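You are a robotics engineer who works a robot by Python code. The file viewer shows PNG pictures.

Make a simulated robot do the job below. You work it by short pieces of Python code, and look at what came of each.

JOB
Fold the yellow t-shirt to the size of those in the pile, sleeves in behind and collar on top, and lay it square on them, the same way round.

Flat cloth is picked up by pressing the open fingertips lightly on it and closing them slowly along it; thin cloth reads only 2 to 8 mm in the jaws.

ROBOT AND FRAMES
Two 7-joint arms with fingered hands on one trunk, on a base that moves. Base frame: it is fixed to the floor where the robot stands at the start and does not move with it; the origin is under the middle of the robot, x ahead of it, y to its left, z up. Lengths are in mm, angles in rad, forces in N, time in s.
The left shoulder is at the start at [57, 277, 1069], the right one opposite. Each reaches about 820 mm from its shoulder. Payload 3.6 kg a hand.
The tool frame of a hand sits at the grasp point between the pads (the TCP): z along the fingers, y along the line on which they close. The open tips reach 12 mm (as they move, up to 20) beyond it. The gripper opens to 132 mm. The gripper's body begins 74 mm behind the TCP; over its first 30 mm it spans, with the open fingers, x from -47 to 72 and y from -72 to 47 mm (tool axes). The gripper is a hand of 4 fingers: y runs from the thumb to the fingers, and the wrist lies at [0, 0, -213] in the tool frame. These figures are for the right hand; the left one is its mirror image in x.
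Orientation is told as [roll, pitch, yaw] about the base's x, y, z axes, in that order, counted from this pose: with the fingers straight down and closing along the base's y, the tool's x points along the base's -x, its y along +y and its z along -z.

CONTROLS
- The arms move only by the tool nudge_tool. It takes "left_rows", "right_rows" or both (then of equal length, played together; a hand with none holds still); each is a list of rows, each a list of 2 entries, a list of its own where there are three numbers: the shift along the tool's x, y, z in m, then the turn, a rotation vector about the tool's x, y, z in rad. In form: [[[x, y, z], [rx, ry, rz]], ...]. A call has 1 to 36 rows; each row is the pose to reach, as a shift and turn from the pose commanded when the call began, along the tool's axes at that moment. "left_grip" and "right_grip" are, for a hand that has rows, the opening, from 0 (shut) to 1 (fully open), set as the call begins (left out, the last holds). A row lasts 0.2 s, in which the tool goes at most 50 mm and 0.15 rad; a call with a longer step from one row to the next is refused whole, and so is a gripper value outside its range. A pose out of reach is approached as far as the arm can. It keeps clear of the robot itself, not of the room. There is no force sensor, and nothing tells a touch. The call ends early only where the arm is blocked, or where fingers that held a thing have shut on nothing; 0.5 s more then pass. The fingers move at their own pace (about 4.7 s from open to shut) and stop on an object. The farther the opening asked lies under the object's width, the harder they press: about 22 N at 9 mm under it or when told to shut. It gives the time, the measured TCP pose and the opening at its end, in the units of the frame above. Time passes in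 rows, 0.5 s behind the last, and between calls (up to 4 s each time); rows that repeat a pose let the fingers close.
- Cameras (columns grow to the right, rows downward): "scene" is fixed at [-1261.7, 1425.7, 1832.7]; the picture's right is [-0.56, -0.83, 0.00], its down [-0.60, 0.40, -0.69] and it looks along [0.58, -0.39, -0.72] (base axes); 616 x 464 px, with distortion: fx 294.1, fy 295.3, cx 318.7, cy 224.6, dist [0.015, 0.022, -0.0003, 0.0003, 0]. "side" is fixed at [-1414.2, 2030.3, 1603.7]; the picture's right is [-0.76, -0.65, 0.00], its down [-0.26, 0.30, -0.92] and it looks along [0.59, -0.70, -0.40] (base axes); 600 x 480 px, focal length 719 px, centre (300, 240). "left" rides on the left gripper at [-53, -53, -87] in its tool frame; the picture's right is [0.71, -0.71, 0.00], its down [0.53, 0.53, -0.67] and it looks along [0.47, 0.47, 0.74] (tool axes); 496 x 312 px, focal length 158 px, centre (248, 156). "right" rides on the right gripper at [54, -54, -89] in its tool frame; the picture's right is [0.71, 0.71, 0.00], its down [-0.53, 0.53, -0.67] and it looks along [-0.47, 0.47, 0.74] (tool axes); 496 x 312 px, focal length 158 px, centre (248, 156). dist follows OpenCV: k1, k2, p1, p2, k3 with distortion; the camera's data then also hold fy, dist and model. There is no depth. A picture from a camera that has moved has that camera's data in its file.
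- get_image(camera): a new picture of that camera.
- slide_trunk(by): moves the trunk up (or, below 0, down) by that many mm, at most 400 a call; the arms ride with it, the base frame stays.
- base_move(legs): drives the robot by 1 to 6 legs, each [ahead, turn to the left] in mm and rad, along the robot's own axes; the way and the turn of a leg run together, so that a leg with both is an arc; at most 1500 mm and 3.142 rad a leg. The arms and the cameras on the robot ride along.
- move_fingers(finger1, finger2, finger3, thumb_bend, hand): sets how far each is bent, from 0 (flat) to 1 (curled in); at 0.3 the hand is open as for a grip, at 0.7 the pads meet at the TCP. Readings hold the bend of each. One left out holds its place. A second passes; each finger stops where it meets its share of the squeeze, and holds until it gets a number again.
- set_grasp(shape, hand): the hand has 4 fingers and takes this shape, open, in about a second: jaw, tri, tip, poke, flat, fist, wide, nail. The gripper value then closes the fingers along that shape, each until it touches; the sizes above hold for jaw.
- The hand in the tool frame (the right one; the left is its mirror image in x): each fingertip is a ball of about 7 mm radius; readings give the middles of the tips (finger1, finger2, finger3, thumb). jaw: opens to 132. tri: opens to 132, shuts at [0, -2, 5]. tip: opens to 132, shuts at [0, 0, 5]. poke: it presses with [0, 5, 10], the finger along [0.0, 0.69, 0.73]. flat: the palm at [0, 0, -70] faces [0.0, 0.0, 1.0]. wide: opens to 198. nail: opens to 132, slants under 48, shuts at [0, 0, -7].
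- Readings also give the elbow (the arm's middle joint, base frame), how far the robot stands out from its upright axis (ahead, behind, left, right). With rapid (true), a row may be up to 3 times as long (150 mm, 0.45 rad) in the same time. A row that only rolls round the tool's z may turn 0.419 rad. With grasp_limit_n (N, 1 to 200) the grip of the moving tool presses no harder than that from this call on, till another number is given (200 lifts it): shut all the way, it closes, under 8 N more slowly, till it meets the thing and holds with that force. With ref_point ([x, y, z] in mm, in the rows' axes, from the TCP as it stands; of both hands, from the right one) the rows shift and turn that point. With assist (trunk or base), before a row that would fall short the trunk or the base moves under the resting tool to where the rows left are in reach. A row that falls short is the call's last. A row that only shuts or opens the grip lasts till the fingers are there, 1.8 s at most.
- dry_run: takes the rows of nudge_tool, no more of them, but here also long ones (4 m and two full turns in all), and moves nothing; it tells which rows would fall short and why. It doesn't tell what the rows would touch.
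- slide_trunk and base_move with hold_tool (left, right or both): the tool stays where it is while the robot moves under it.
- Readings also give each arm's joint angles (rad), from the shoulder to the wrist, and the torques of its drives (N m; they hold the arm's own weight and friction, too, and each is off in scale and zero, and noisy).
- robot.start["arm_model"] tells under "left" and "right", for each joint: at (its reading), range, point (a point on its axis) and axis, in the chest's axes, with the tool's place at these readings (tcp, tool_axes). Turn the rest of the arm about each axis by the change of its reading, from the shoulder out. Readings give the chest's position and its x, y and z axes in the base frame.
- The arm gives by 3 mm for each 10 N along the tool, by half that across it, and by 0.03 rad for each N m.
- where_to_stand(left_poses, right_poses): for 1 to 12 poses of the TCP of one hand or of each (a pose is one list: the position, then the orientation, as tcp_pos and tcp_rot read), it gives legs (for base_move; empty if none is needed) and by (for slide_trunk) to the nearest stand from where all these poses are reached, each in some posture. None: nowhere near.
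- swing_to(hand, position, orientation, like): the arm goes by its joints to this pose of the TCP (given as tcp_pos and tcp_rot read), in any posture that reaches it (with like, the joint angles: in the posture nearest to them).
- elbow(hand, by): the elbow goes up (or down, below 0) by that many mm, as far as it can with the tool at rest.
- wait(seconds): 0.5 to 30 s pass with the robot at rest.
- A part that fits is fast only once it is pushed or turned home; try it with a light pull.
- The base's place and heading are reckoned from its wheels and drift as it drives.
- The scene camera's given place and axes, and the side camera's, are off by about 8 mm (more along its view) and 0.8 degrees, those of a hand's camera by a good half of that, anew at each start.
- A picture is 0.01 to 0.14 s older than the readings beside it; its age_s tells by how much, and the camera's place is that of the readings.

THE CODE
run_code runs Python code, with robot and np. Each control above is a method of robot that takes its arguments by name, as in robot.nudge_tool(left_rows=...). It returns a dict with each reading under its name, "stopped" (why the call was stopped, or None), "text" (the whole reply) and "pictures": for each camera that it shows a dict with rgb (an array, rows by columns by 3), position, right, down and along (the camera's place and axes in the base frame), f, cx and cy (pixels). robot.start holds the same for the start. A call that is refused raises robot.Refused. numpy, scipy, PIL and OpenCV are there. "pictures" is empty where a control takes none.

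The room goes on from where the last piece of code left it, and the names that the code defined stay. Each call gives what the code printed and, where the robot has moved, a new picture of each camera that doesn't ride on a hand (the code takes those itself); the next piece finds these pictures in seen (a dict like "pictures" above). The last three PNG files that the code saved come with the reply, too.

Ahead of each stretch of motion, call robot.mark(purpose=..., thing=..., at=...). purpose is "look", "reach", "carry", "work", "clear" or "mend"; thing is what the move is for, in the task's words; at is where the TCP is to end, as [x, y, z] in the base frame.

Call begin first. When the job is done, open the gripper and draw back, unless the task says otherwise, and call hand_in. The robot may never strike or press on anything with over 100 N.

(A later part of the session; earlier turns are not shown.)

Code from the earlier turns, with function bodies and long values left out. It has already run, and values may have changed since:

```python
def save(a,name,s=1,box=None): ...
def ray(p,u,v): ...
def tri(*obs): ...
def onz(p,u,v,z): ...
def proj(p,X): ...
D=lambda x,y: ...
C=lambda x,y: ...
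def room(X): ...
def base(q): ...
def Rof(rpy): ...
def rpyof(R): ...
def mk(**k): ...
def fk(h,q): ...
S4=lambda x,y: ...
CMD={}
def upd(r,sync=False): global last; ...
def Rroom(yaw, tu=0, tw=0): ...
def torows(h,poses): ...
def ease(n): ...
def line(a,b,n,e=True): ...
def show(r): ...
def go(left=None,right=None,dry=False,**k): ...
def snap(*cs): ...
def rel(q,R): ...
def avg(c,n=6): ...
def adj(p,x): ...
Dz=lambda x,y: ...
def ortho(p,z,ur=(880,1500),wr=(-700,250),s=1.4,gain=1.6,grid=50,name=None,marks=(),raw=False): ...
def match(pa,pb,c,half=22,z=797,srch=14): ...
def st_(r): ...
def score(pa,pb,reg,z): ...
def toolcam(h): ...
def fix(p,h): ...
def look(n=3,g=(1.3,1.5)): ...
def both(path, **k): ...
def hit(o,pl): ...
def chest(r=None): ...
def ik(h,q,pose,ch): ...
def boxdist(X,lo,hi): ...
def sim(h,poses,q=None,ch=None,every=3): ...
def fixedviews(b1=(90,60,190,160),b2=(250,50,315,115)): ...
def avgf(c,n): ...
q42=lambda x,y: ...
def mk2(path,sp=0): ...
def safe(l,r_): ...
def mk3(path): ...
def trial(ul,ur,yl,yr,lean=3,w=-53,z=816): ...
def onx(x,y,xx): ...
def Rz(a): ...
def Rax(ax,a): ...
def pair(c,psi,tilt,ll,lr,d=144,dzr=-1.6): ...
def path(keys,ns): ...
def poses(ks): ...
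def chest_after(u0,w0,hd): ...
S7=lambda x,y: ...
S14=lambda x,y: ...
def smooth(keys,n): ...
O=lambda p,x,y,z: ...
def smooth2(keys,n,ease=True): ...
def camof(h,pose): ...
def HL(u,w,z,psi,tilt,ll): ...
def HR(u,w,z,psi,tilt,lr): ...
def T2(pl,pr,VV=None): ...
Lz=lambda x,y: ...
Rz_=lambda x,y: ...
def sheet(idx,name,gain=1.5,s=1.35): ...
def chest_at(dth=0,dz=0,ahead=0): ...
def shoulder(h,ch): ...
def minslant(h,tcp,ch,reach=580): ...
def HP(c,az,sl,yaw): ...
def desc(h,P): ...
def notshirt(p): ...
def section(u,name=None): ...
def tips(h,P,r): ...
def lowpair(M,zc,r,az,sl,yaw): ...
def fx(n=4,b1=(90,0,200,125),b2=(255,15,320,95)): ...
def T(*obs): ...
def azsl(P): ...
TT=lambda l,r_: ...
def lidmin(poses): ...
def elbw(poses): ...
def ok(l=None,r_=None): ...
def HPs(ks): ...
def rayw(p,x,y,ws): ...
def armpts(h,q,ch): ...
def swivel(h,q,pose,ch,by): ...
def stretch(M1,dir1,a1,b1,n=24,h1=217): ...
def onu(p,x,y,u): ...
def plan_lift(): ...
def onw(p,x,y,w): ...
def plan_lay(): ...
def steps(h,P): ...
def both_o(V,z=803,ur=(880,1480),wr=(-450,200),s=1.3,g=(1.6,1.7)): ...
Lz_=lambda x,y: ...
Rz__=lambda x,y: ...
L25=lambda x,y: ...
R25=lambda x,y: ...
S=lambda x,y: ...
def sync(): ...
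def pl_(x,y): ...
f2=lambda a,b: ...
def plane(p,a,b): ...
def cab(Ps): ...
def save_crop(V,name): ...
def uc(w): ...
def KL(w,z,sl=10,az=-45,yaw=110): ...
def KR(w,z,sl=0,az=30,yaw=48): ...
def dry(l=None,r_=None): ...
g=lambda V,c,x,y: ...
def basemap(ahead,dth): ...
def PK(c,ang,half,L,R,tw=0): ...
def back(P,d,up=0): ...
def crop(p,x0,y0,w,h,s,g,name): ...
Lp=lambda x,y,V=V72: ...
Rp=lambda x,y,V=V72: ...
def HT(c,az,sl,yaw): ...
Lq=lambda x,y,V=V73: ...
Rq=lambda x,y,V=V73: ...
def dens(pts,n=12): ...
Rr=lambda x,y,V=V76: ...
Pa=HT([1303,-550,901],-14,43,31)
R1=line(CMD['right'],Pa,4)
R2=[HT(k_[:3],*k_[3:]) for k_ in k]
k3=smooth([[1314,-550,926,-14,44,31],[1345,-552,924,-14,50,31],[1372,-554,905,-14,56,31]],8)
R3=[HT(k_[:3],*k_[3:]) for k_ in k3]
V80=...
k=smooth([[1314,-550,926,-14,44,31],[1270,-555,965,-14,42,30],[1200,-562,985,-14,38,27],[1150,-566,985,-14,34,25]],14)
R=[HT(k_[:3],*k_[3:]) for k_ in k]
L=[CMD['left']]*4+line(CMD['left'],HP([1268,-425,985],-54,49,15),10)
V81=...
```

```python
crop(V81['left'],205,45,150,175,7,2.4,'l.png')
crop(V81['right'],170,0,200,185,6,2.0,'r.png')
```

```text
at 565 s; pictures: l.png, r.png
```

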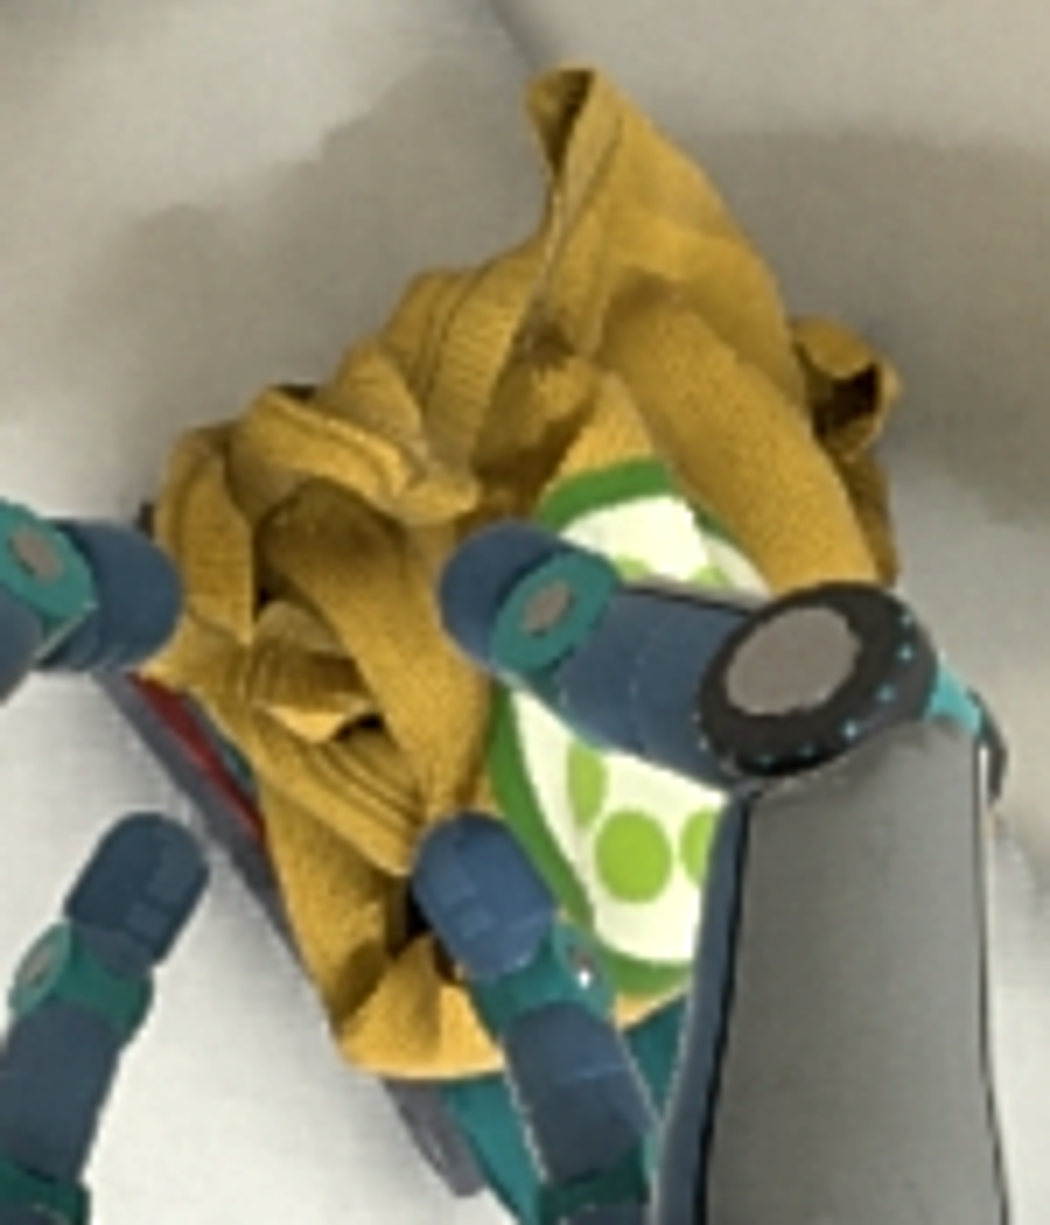

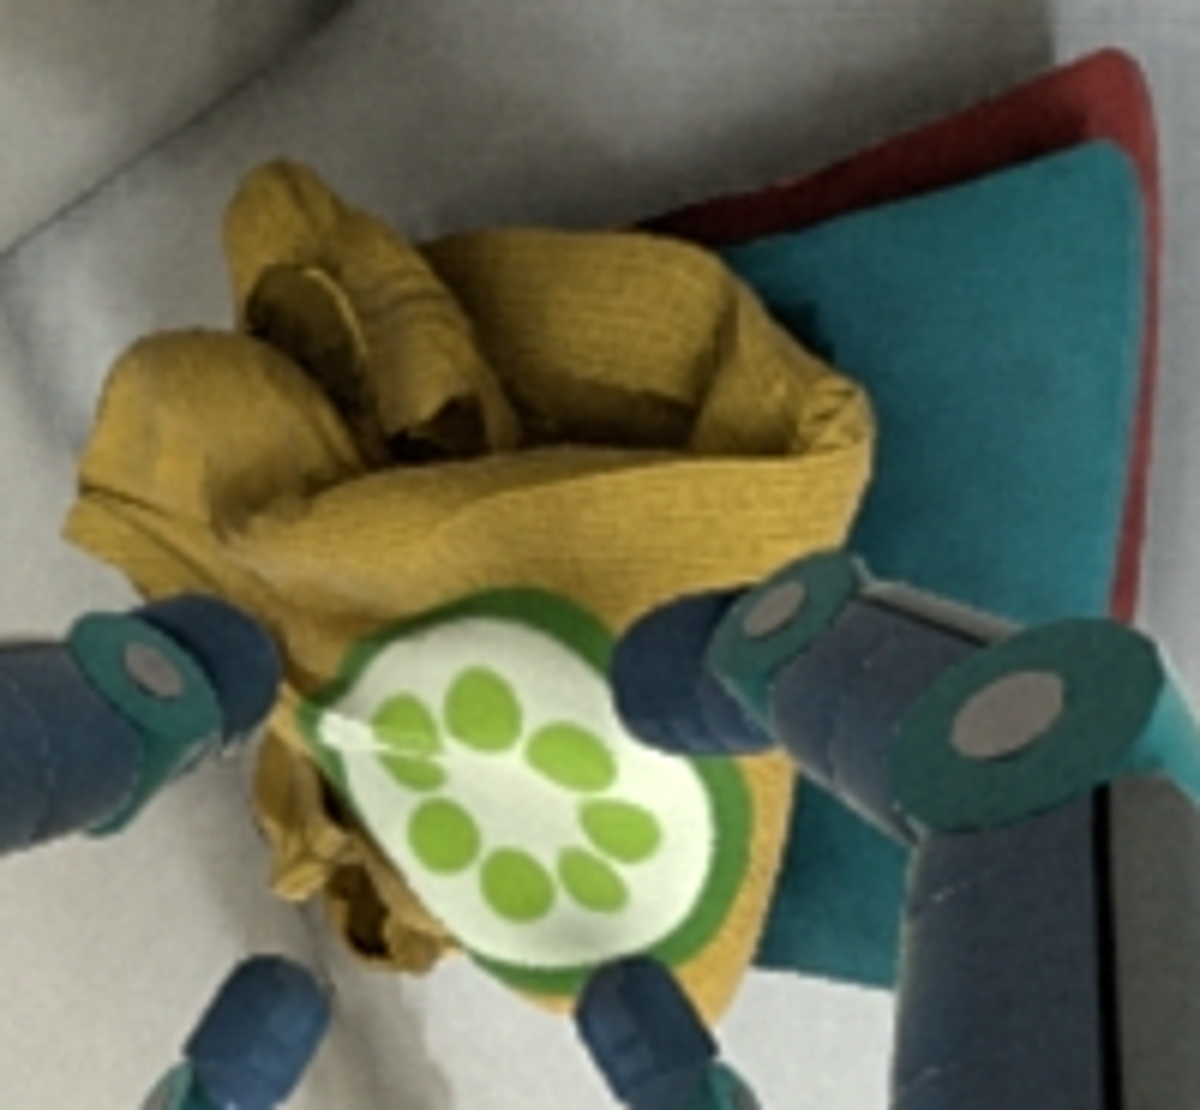

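```python
A=lambda x,y:(V81['left'],205+(x+.5)/7-.5,45+(y+.5)/7-.5)
B=lambda x,y:(V81['right'],170+(x+.5)/6-.5,(y+.5)/6-.5)
C=lambda x,y:(V80['left'],180+(x+.5)/6-.5,(y+.5)/6-.5)
print('Rcorner',T(C(945,700),B(868,430)),T(C(945,700),B(850,460)))
print('Lcorner',T(C(330,880),A(348,1058)),T(C(330,880),B(715,1035)),T(A(348,1058),B(715,1035)))
print('L notch',T(C(415,770),A(462,975)))
for a,b in [((600,415),(443,835)),((680,430),(410,740)),((745,515),(483,708)),((745,612),(570,755)),((683,678),(620,830)),((598,675),(592,880)),((552,590),(517,885))]:
    print('spot',T(C(*a),B(*b)))
print('Rneck',T(A(585,68),B(65,532)))
print('Lsh',T(A(272,392),C(238,170)),T(A(272,392),B(285,895)))
print('Lneck',T(A(470,500),C(440,340)))
print('hemR',T(A(895,385),B(280,162)))
print('hemL',T(A(190,435),C(165,258)),T(A(190,435),B(365,965)))
print('tealR',room(onz(*B(1120,145),850)).round(),'tealL',room(onz(*C(525,1075),850)).round())
```

```text
Rcorner (array([1135., -585.,  893.]), [2.0, 2.0]) (array([1136., -582.,  896.]), [1.6, 1.6])
Lcorner (array([1194., -432.,  859.]), [0.2, 0.2]) (array([1194., -428.,  873.]), [0.8, 0.8]) (array([1196., -429.,  871.]), [2.7, 2.7])
L notch (array([1204., -454.,  894.]), [1.2, 1.2])
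spot (array([1236., -520.,  912.]), [5.7, 5.7])
spot (array([1230., -542.,  910.]), [0.6, 0.6])
spot (array([1207., -548.,  908.]), [1.2, 1.2])
spot (array([1190., -537.,  906.]), [1.4, 1.4])
spot (array([1186., -516.,  902.]), [0.9, 0.9])
spot (array([1198., -500.,  900.]), [1.4, 1.4])
spot (array([1219., -499.,  904.]), [0.9, 0.9])
Rneck (array([1341., -600.,  900.]), [0.3, 0.3])
Lsh (array([1321., -495.,  895.]), [0.1, 0.1]) (array([1317., -487.,  906.]), [3.0, 3.0])
Lneck (array([1280., -528.,  877.]), [1.5, 1.5])
hemR (array([1238., -648.,  883.]), [0.6, 0.6])
hemL (array([1328., -486.,  866.]), [1.1, 1.1]) (array([1311., -462.,  904.]), [13.6, 13.6])
tealR [1109. -606.  850.] tealL [1119. -446.  850.]
at 565 s; pictures: none, as the robot has not moved
```

```python
def HTs(ks): return [HT(k[:3],*k[3:]) for k in ks]
for slR,azR,yR in [(18,-14,-12),(12,-14,-12),(24,-25,-12)]:
  for slL,azL,yL in [(28,-55,-5)]:
    kr=smooth([[1150,-566,985,-14,34,25],[1138,-574,940,azR,(34+slR)/2-4,(25+yR)/2-8],[1143,-578,881,azR,slR,yR]],14)
    kl=smooth([[1270,-428,982,-54,49,15],[1212,-428,930,azL,slL+6,yL+5],[1203,-447,874,azL,slL,yL]],14)
    kr2=smooth([[1143,-578,881,azR,slR,yR],[1130,-588,890,azR,slR,yR+7],[1114,-598,878,azR,slR,yR+10]],8)
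    kl2=smooth([[1203,-447,874,azL,slL,yL],[1165,-452,886,azL+7,slL,yL+7],[1127,-457,875,azL+14,slL,yL+14]],8)
    print(slR,steps('right',HTs(kr)),steps('left',HTs(kl)),ok(HTs(kl+kl2),HTs(kr+kr2)))
    desc('right',HTs(kr)[-1]);desc('right',HTs(kr2)[-1])
desc('left',HTs(kl)[-1]);desc('left',HTs(kl2)[-1])
```

```text
reach True lid 115 relbow -609
18 (np.float64(11.8), np.float64(0.099)) (np.float64(15.0), np.float64(0.071)) True
right z [ 0.3  -0.07 -0.95] cam [1054. -613.  953.] wrist [1078. -562. 1088.] tips30 [[1115.0, -572.0, 872.0], [1149.0, -549.0, 881.0], [1171.0, -584.0, 890.0], [1137.0, -607.0, 881.0]]
right z [ 0.3  -0.07 -0.95] cam [1032. -644.  954.] wrist [1049. -582. 1085.] tips30 [[1085.0, -597.0, 869.0], [1115.0, -568.0, 876.0], [1143.0, -599.0, 887.0], [1113.0, -628.0, 880.0]]
reach True lid 115 relbow -606
12 (np.float64(11.8), np.float64(0.103)) (np.float64(15.0), np.float64(0.071)) True
right z [ 0.2  -0.05 -0.98] cam [1061. -615.  961.] wrist [1099. -567. 1094.] tips30 [[1114.0, -572.0, 875.0], [1149.0, -549.0, 881.0], [1172.0, -584.0, 887.0], [1137.0, -607.0, 881.0]]
right z [ 0.2  -0.05 -0.98] cam [1040. -646.  960.] wrist [1070. -587. 1091.] tips30 [[1085.0, -597.0, 872.0], [1115.0, -568.0, 877.0], [1143.0, -599.0, 884.0], [1113.0, -628.0, 879.0]]
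reach True lid 115 relbow -611
24 (np.float64(11.8), np.float64(0.092)) (np.float64(15.0), np.float64(0.071)) True
right z [ 0.37 -0.17 -0.91] cam [1048. -605.  950.] wrist [1063. -540. 1080.] tips30 [[1116.0, -573.0, 869.0], [1150.0, -549.0, 878.0], [1170.0, -583.0, 893.0], [1136.0, -607.0, 884.0]]
right z [ 0.37 -0.17 -0.91] cam [1026. -635.  951.] wrist [1034. -560. 1077.] tips30 [[1086.0, -598.0, 867.0], [1116.0, -568.0, 873.0], [1142.0, -598.0, 889.0], [1112.0, -628.0, 883.0]]
left z [ 0.27 -0.38 -0.88] cam [1222. -462.  992.] wrist [1144. -363. 1066.] tips30 [[1232.0, -448.0, 883.0], [1207.0, -419.0, 863.0], [1174.0, -446.0, 865.0], [1199.0, -475.0, 885.0]]
left z [ 0.35 -0.31 -0.88] cam [1149. -467.  993.] wrist [1050. -390. 1068.] tips30 [[1155.0, -451.0, 884.0], [1124.0, -429.0, 864.0], [1099.0, -463.0, 866.0], [1130.0, -485.0, 886.0]]
at 565 s; pictures: scene, side
```

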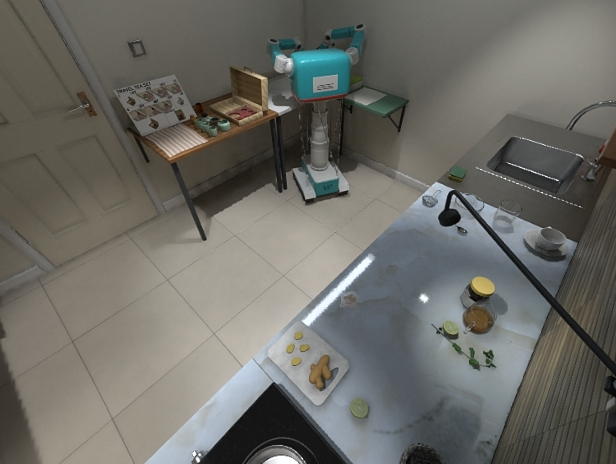

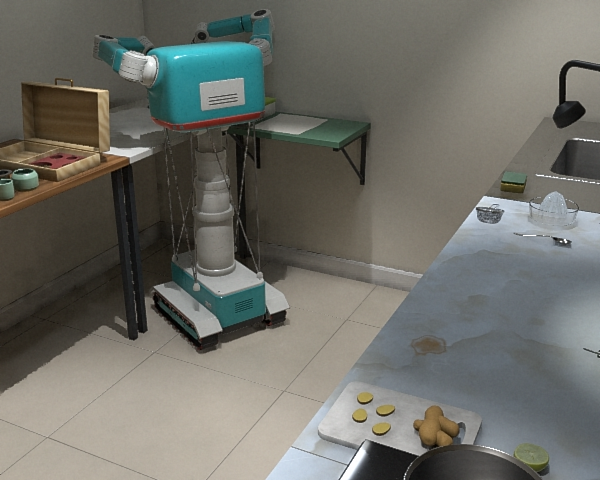

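```python
kr=smooth([[1150,-566,985,-14,34,25],[1139,-574,940,-14,21,-2],[1143,-578,881,-14,16,-12]],14)
kl=smooth([[1270,-428,982,-54,49,15],[1208,-432,932,-55,33,0],[1203,-448,876,-55,27,-5]],14)
L,R=HTs(kl),HTs(kr)
robot.mark(purpose='reach',thing='corners of the cross fold of the yellow t-shirt',at=[float(x) for x in L[-1][0]])
if ok(L,R):
    go(L,R,left_grip=0.36,right_grip=0.36)
    V82=look(6,(1.8,1.7))
```

```text
reach True lid 115 relbow -606
t 568.7 stopped None
left [1201. -446.  883.] cmd [1201.7 -446.1  880.5] rot [-21.6 -16.8  -1.7] w 48.0 elbow [1082.4  -86.1 1117. ] q [ 1.68  0.04 -1.5   0.7  -1.66  1.   -0.11]
right [1141.3 -577.3  887.1] cmd [1141.7 -577.7  885.8] rot [ -0.8 -16.1 -11.7] w 47.6 elbow [ 805.7 -587.1 1171.2] q [ 1.63  0.86 -1.7   1.28  1.71 -1.02 -1.11]
at 569 s; pictures: scene, side, l.png, r.png
```

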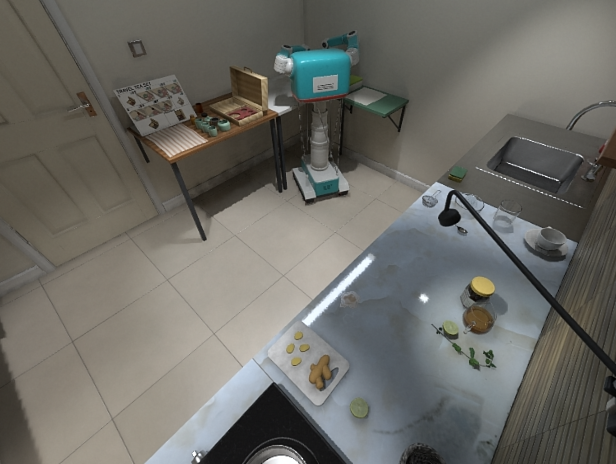

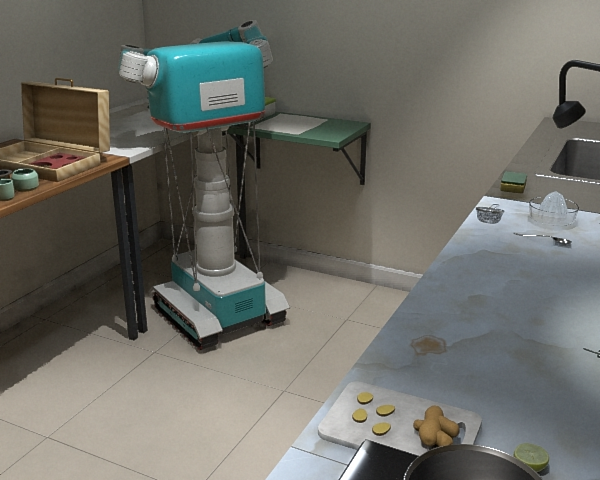

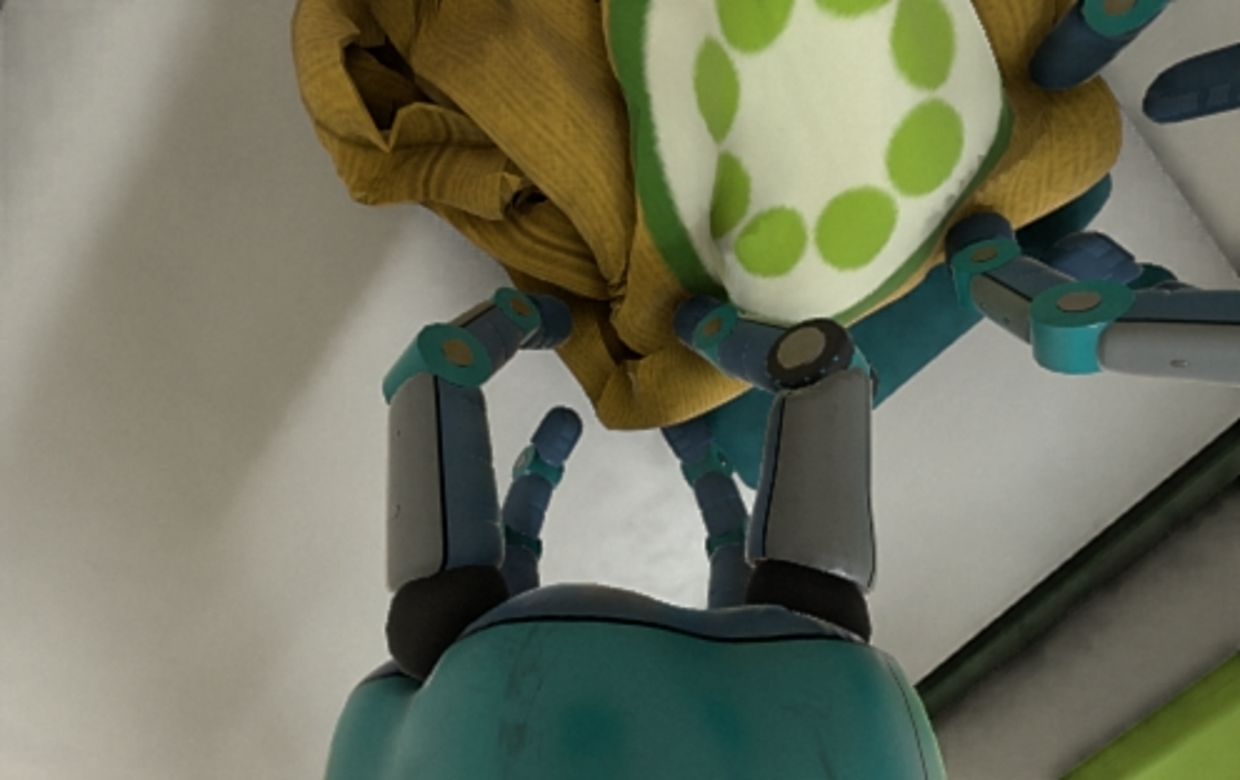

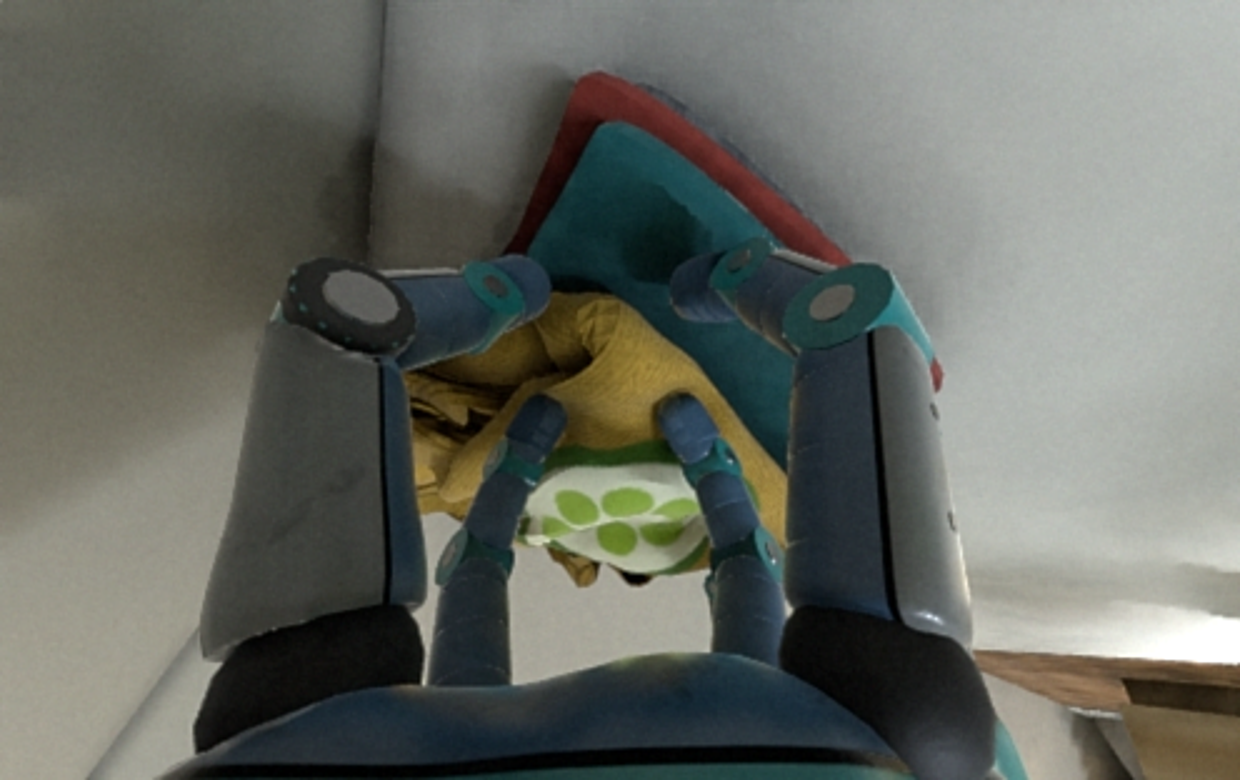

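```python
F=lambda V,c,x,y:(V[c],(x+.5)/2.5-.5,(y+.5)/2.5-.5)
for a in [(1120,135),(1105,85),(1110,165)]:
    for b in [(612,297),(595,345),(640,315)]:
        print(a,b,T(F(V82,'left',*a),F(V82,'right',*b)))
print(tips('right',CMD['right'],31));print(tips('left',CMD['left'],31))
for z in (855,865,875,885):print(z,room(onz(*F(V82,'left',605,425),z)).round(),room(onz(*F(V82,'left',630,365),z)).round())
```

```text
(1120, 135) (612, 297) (array([1133., -592.,  876.]), [5.5, 5.5])
(1120, 135) (595, 345) (array([1140., -587.,  884.]), [2.3, 2.3])
(1120, 135) (640, 315) (array([1134., -586.,  879.]), [8.6, 8.6])
(1105, 85) (612, 297) (array([1143., -594.,  872.]), [11.4, 11.4])
(1105, 85) (595, 345) (array([1150., -589.,  880.]), [7.6, 7.6])
(1105, 85) (640, 315) (array([1143., -588.,  875.]), [14.6, 14.6])
(1110, 165) (612, 297) (array([1130., -590.,  876.]), [1.8, 1.8])
(1110, 165) (595, 345) (array([1137., -585.,  884.]), [1.2, 1.2])
(1110, 165) (640, 315) (array([1130., -584.,  879.]), [4.9, 4.9])
[[1114. -572.  872.]
 [1150. -548.  881.]
 [1172. -584.  890.]
 [1136. -608.  881.]]
[[1233. -449.  885.]
 [1207. -419.  865.]
 [1173. -447.  867.]
 [1199. -477.  887.]]
855 [1193. -427.  855.] [1200. -452.  855.]
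865 [1195. -430.  865.] [1202. -453.  865.]
875 [1197. -433.  875.] [1204. -454.  875.]
885 [1200. -436.  885.] [1206. -455.  885.]
at 569 s; pictures: none, as the robot has not moved
```

```python
Pr=HT([1146,-579,871],-14,16,-12);Pl=HT([1204,-449,873],-55,27,-5)
L=line(CMD['left'],Pl,3);R=line(CMD['right'],Pr,3)
if ok(L,R):
    go(L,R)
    go([Pl]*9,[Pr]*9,left_grip=0.0,right_grip=0.0)
    V83=look(6,(1.8,1.7))
```

```text
reach True lid 115 relbow -586
t 570.0 stopped None
left [1202.8 -446.9  880.8] cmd [1202.7 -447.1  877.5] rot [-21.6 -16.7  -1.5] w 45.6 elbow [1080.9  -87.8 1114. ] q [ 1.67  0.04 -1.5   0.68 -1.66  0.99 -0.13]
right [1144.1 -579.   877.5] cmd [1144.7 -578.7  875.8] rot [ -0.8 -16.2 -11.7] w 47.6 elbow [ 809.  -585.5 1164. ] q [ 1.61  0.84 -1.69  1.25  1.7  -1.01 -1.13]
t 574.0 stopped None
left [1202.2 -447.2  880.9] cmd [1202.7 -447.1  877.5] rot [-21.7 -17.   -1.4] w 7.0 elbow [1079.9  -88.5 1114. ] q [ 1.67  0.03 -1.5   0.68 -1.66  0.99 -0.12]
right [1144.7 -577.1  880.5] cmd [1144.7 -578.7  875.8] rot [ -0.7 -16.4 -11.6] w 1.2 elbow [ 809.1 -585.6 1165. ] q [ 1.62  0.84 -1.69  1.25  1.71 -1.01 -1.12]
at 574 s; pictures: scene, side, l.png, r.png
```

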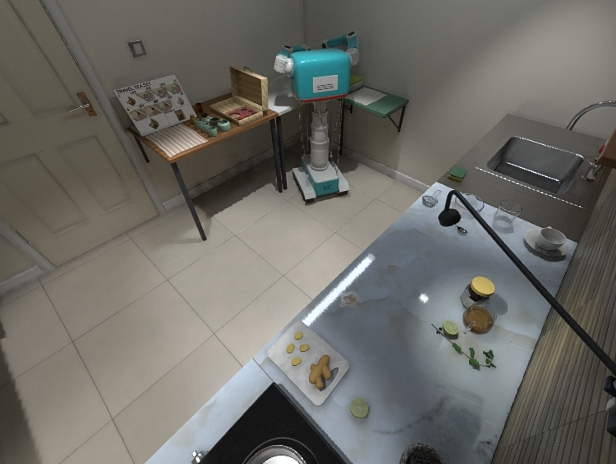

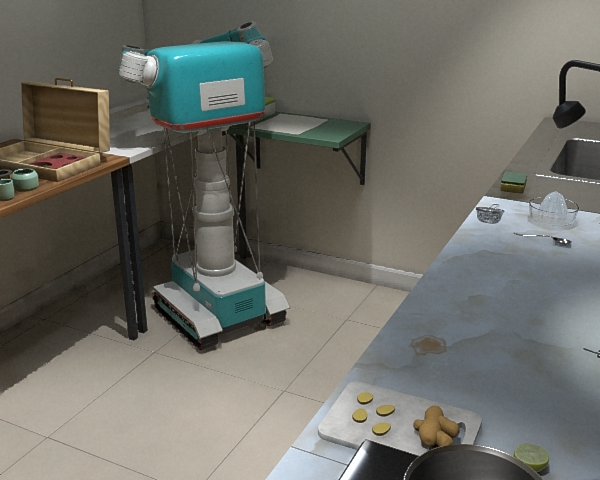

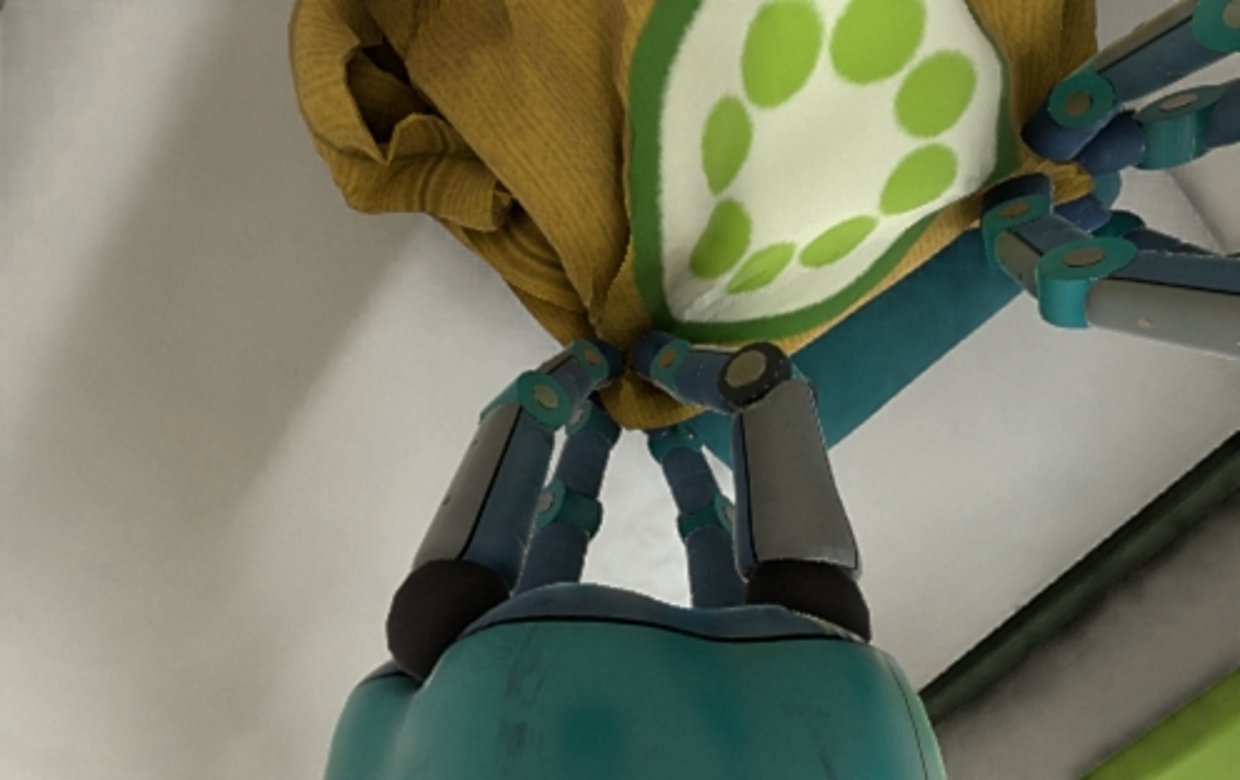

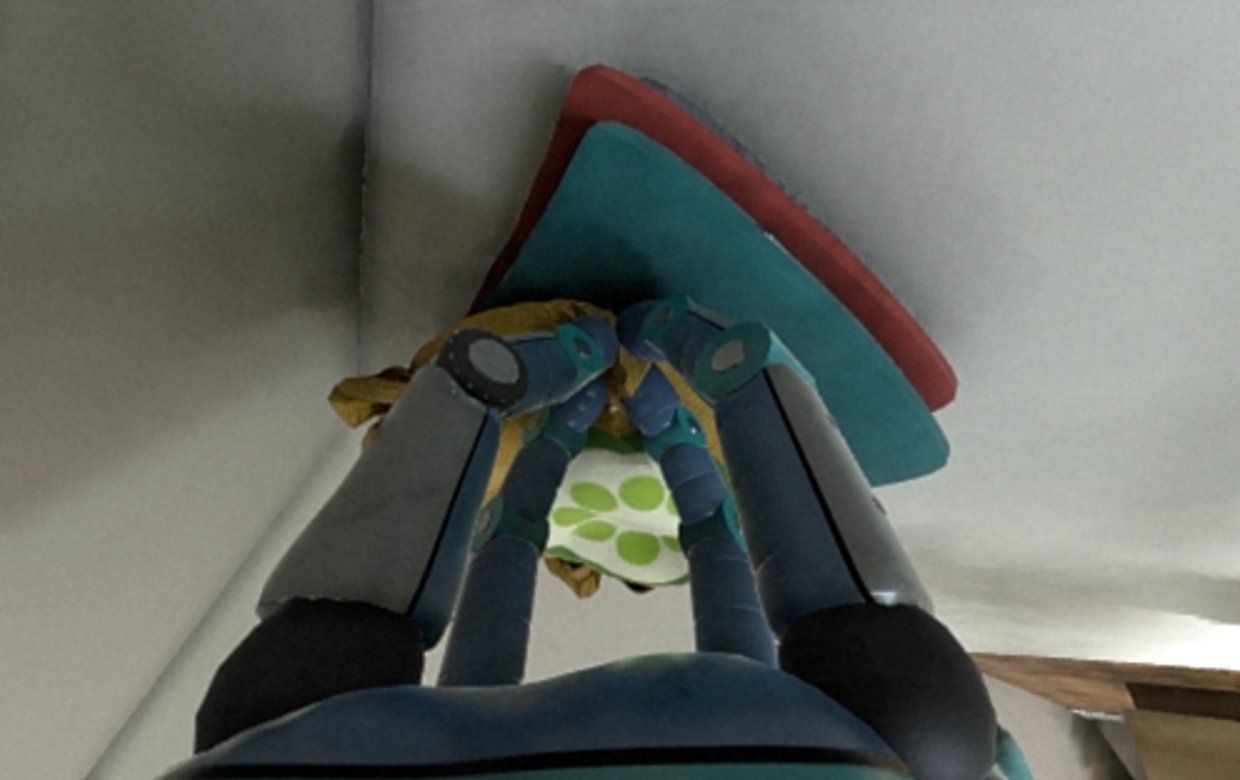

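```python
kr2=smooth([[1146,-579,871,-14,16,-12],[1136,-587,888,-14,16,-7],[1122,-596,888,-14,16,-2],[1116,-598,879,-14,16,0]],14)
kl2=smooth([[1204,-449,873,-55,27,-5],[1178,-450,890,-50,27,0],[1140,-451,890,-44,27,7],[1126,-452,880,-41,27,10]],14)
L,R=HTs(kl2),HTs(kr2)
print([round(np.linalg.norm(a[0]-b[0])) for a,b in zip(L,R)])
robot.mark(purpose='mend',thing='yellow t-shirt, drawn square on the pile',at=[float(x) for x in L[-1][0]])
if ok(L,R):
    go(L,R)
    V84=look(6,(1.8,1.7))
```

```text
[144, 144, 144, 144, 144, 145, 146, 147, 148, 148, 148, 148, 148, 147]
reach True lid 114 relbow -603
t 577.5 stopped None
left [1124.7 -451.   885.9] cmd [1124.3 -450.5  884.5] rot [-21.9 -16.6  13.2] w 7.0 elbow [1066.5 -100.9 1121.1] q [ 1.71 -0.02 -1.46  0.91 -1.89  1.17  0.45]
right [1115.3 -594.7  885.4] cmd [1114.7 -597.7  883.8] rot [ -3.7 -15.6   0.5] w 0.8 elbow [ 779.5 -605.2 1171. ] q [ 1.6   0.96 -1.67  1.37  1.69 -1.02 -1.33]
at 578 s; pictures: scene, side, l.png, r.png
```

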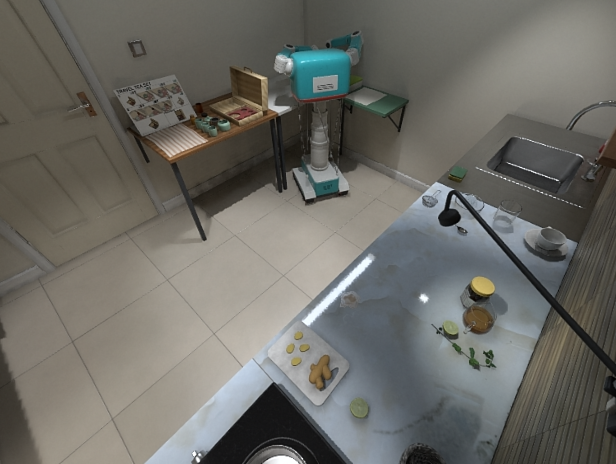

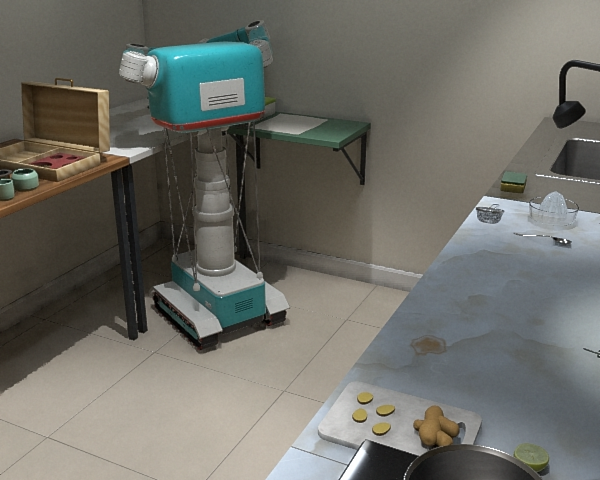

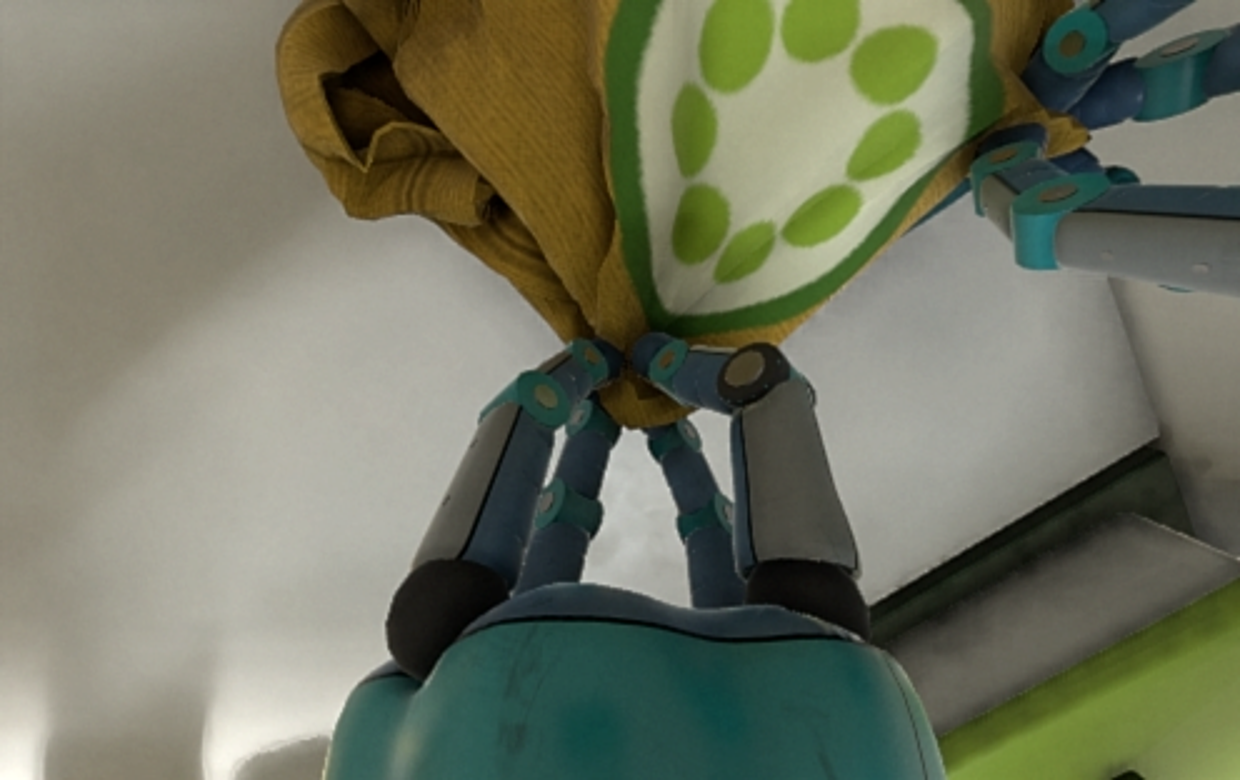

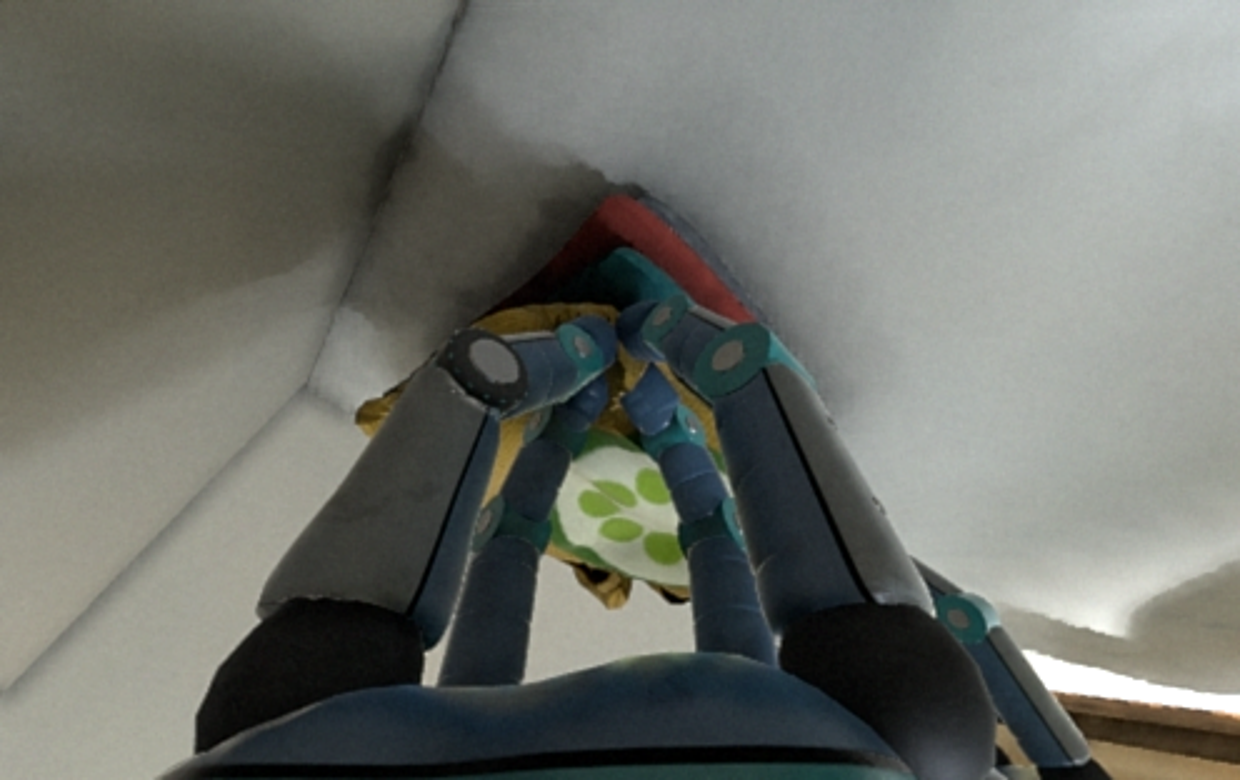

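```python
both_o(V84,z=865,ur=(1050,1400),wr=(-700,-380),s=2.2,g=(1.9,1.9))
for z in (850,865,880):print(z,[room(onz(*F(V84,'left',*p),z)).round()[:2].tolist() for p in [(350,215),(280,60),(440,225),(560,340),(400,75)]])
print('hemL',T(F(V84,'left',350,215),F(V83,'left',350,208)))
print('tealR',room(onz(*F(V84,'right',620,250),850)).round(), room(onz(*F(V83,'right',605,125),850)).round(),'red',room(onz(*F(V84,'right',617,197),832)).round(),room(onz(*F(V83,'right',595,68),832)).round())
```

```text
850 [[1226.0, -408.0], [1271.0, -424.0], [1205.0, -431.0], [1147.0, -440.0], [1246.0, -452.0]]
865 [[1219.0, -414.0], [1260.0, -428.0], [1200.0, -434.0], [1148.0, -442.0], [1237.0, -453.0]]
880 [[1212.0, -419.0], [1248.0, -432.0], [1195.0, -438.0], [1149.0, -445.0], [1228.0, -454.0]]
hemL (array([1058., -544., 1264.]), [23.5, 23.5])
tealR [1110. -610.  850.] [1109. -609.  850.] red [1109. -618.  832.] [1109. -617.  832.]
at 578 s; pictures: o.png
```

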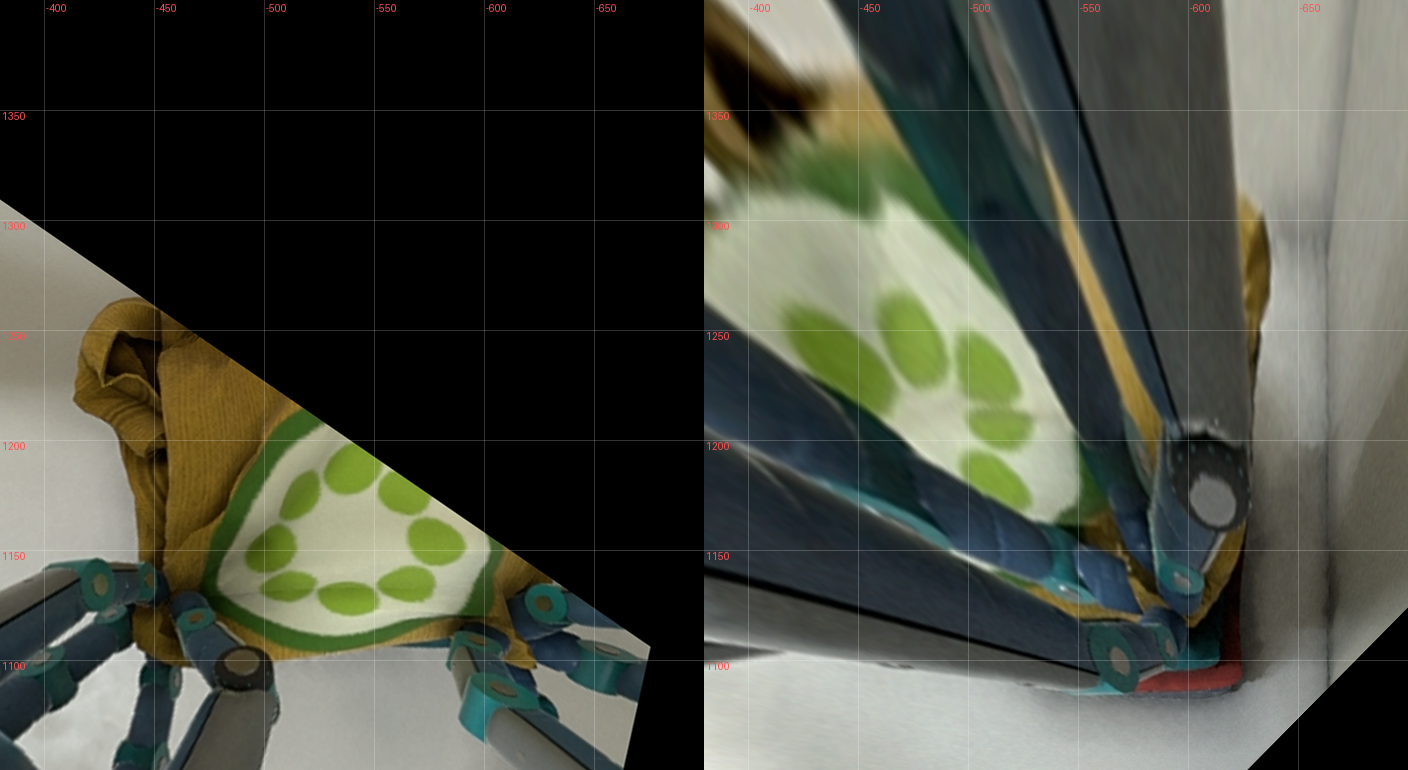

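```python
Pr=HT([1114,-598,877],-14,16,0);Pl=HT([1128,-453,877],-41,27,10)
L1=line(CMD['left'],Pl,2)+[Pl]*3;R1=line(CMD['right'],Pr,2)+[Pr]*3
kl=smooth([[1128,-453,877,-41,27,10],[1122,-444,925,-44,32,11],[1165,-428,970,-50,41,13],[1222,-428,982,-54,46,15]],14)
kr=smooth([[1114,-598,877,-14,16,0],[1110,-594,920,-14,18,2],[1122,-580,965,-14,26,12],[1135,-570,990,-14,32,20]],14)
L=L1+HTs(kl);R=R1+HTs(kr)
robot.mark(purpose='reach',thing='left shoulder of the yellow t-shirt',at=[float(x) for x in L[-1][0]])
print(steps('left',L),steps('right',R))
if ok(L,R):
    go(L,R,left_grip=0.3,right_grip=0.3)
    V85=look(6,(1.8,1.7))
    both_o(V85,z=885,ur=(1050,1400),wr=(-700,-380),s=2.2,g=(1.9,1.9))
```

```text
(np.float64(21.8), np.float64(0.06)) (np.float64(16.2), np.float64(0.079))
reach True lid 115 relbow -612
t 582.2 stopped None
left [1219.8 -424.9  986.6] cmd [1219.9 -425.1  985.5] rot [-44.  -15.1  21. ] w 40.2 elbow [1142.9  -12.7 1159.2] q [ 1.7   0.38 -1.41  1.29 -2.1   0.96  0.66]
right [1132.1 -569.5  994.8] cmd [1132.4 -569.4  994.2] rot [-19.5 -25.9  24.5] w 40.6 elbow [ 744.  -610.7 1221.9] q [ 1.76  1.1  -1.63  1.64  1.5  -0.94 -1.42]
at 582 s; pictures: scene, side, l.png, r.png, o.png
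```

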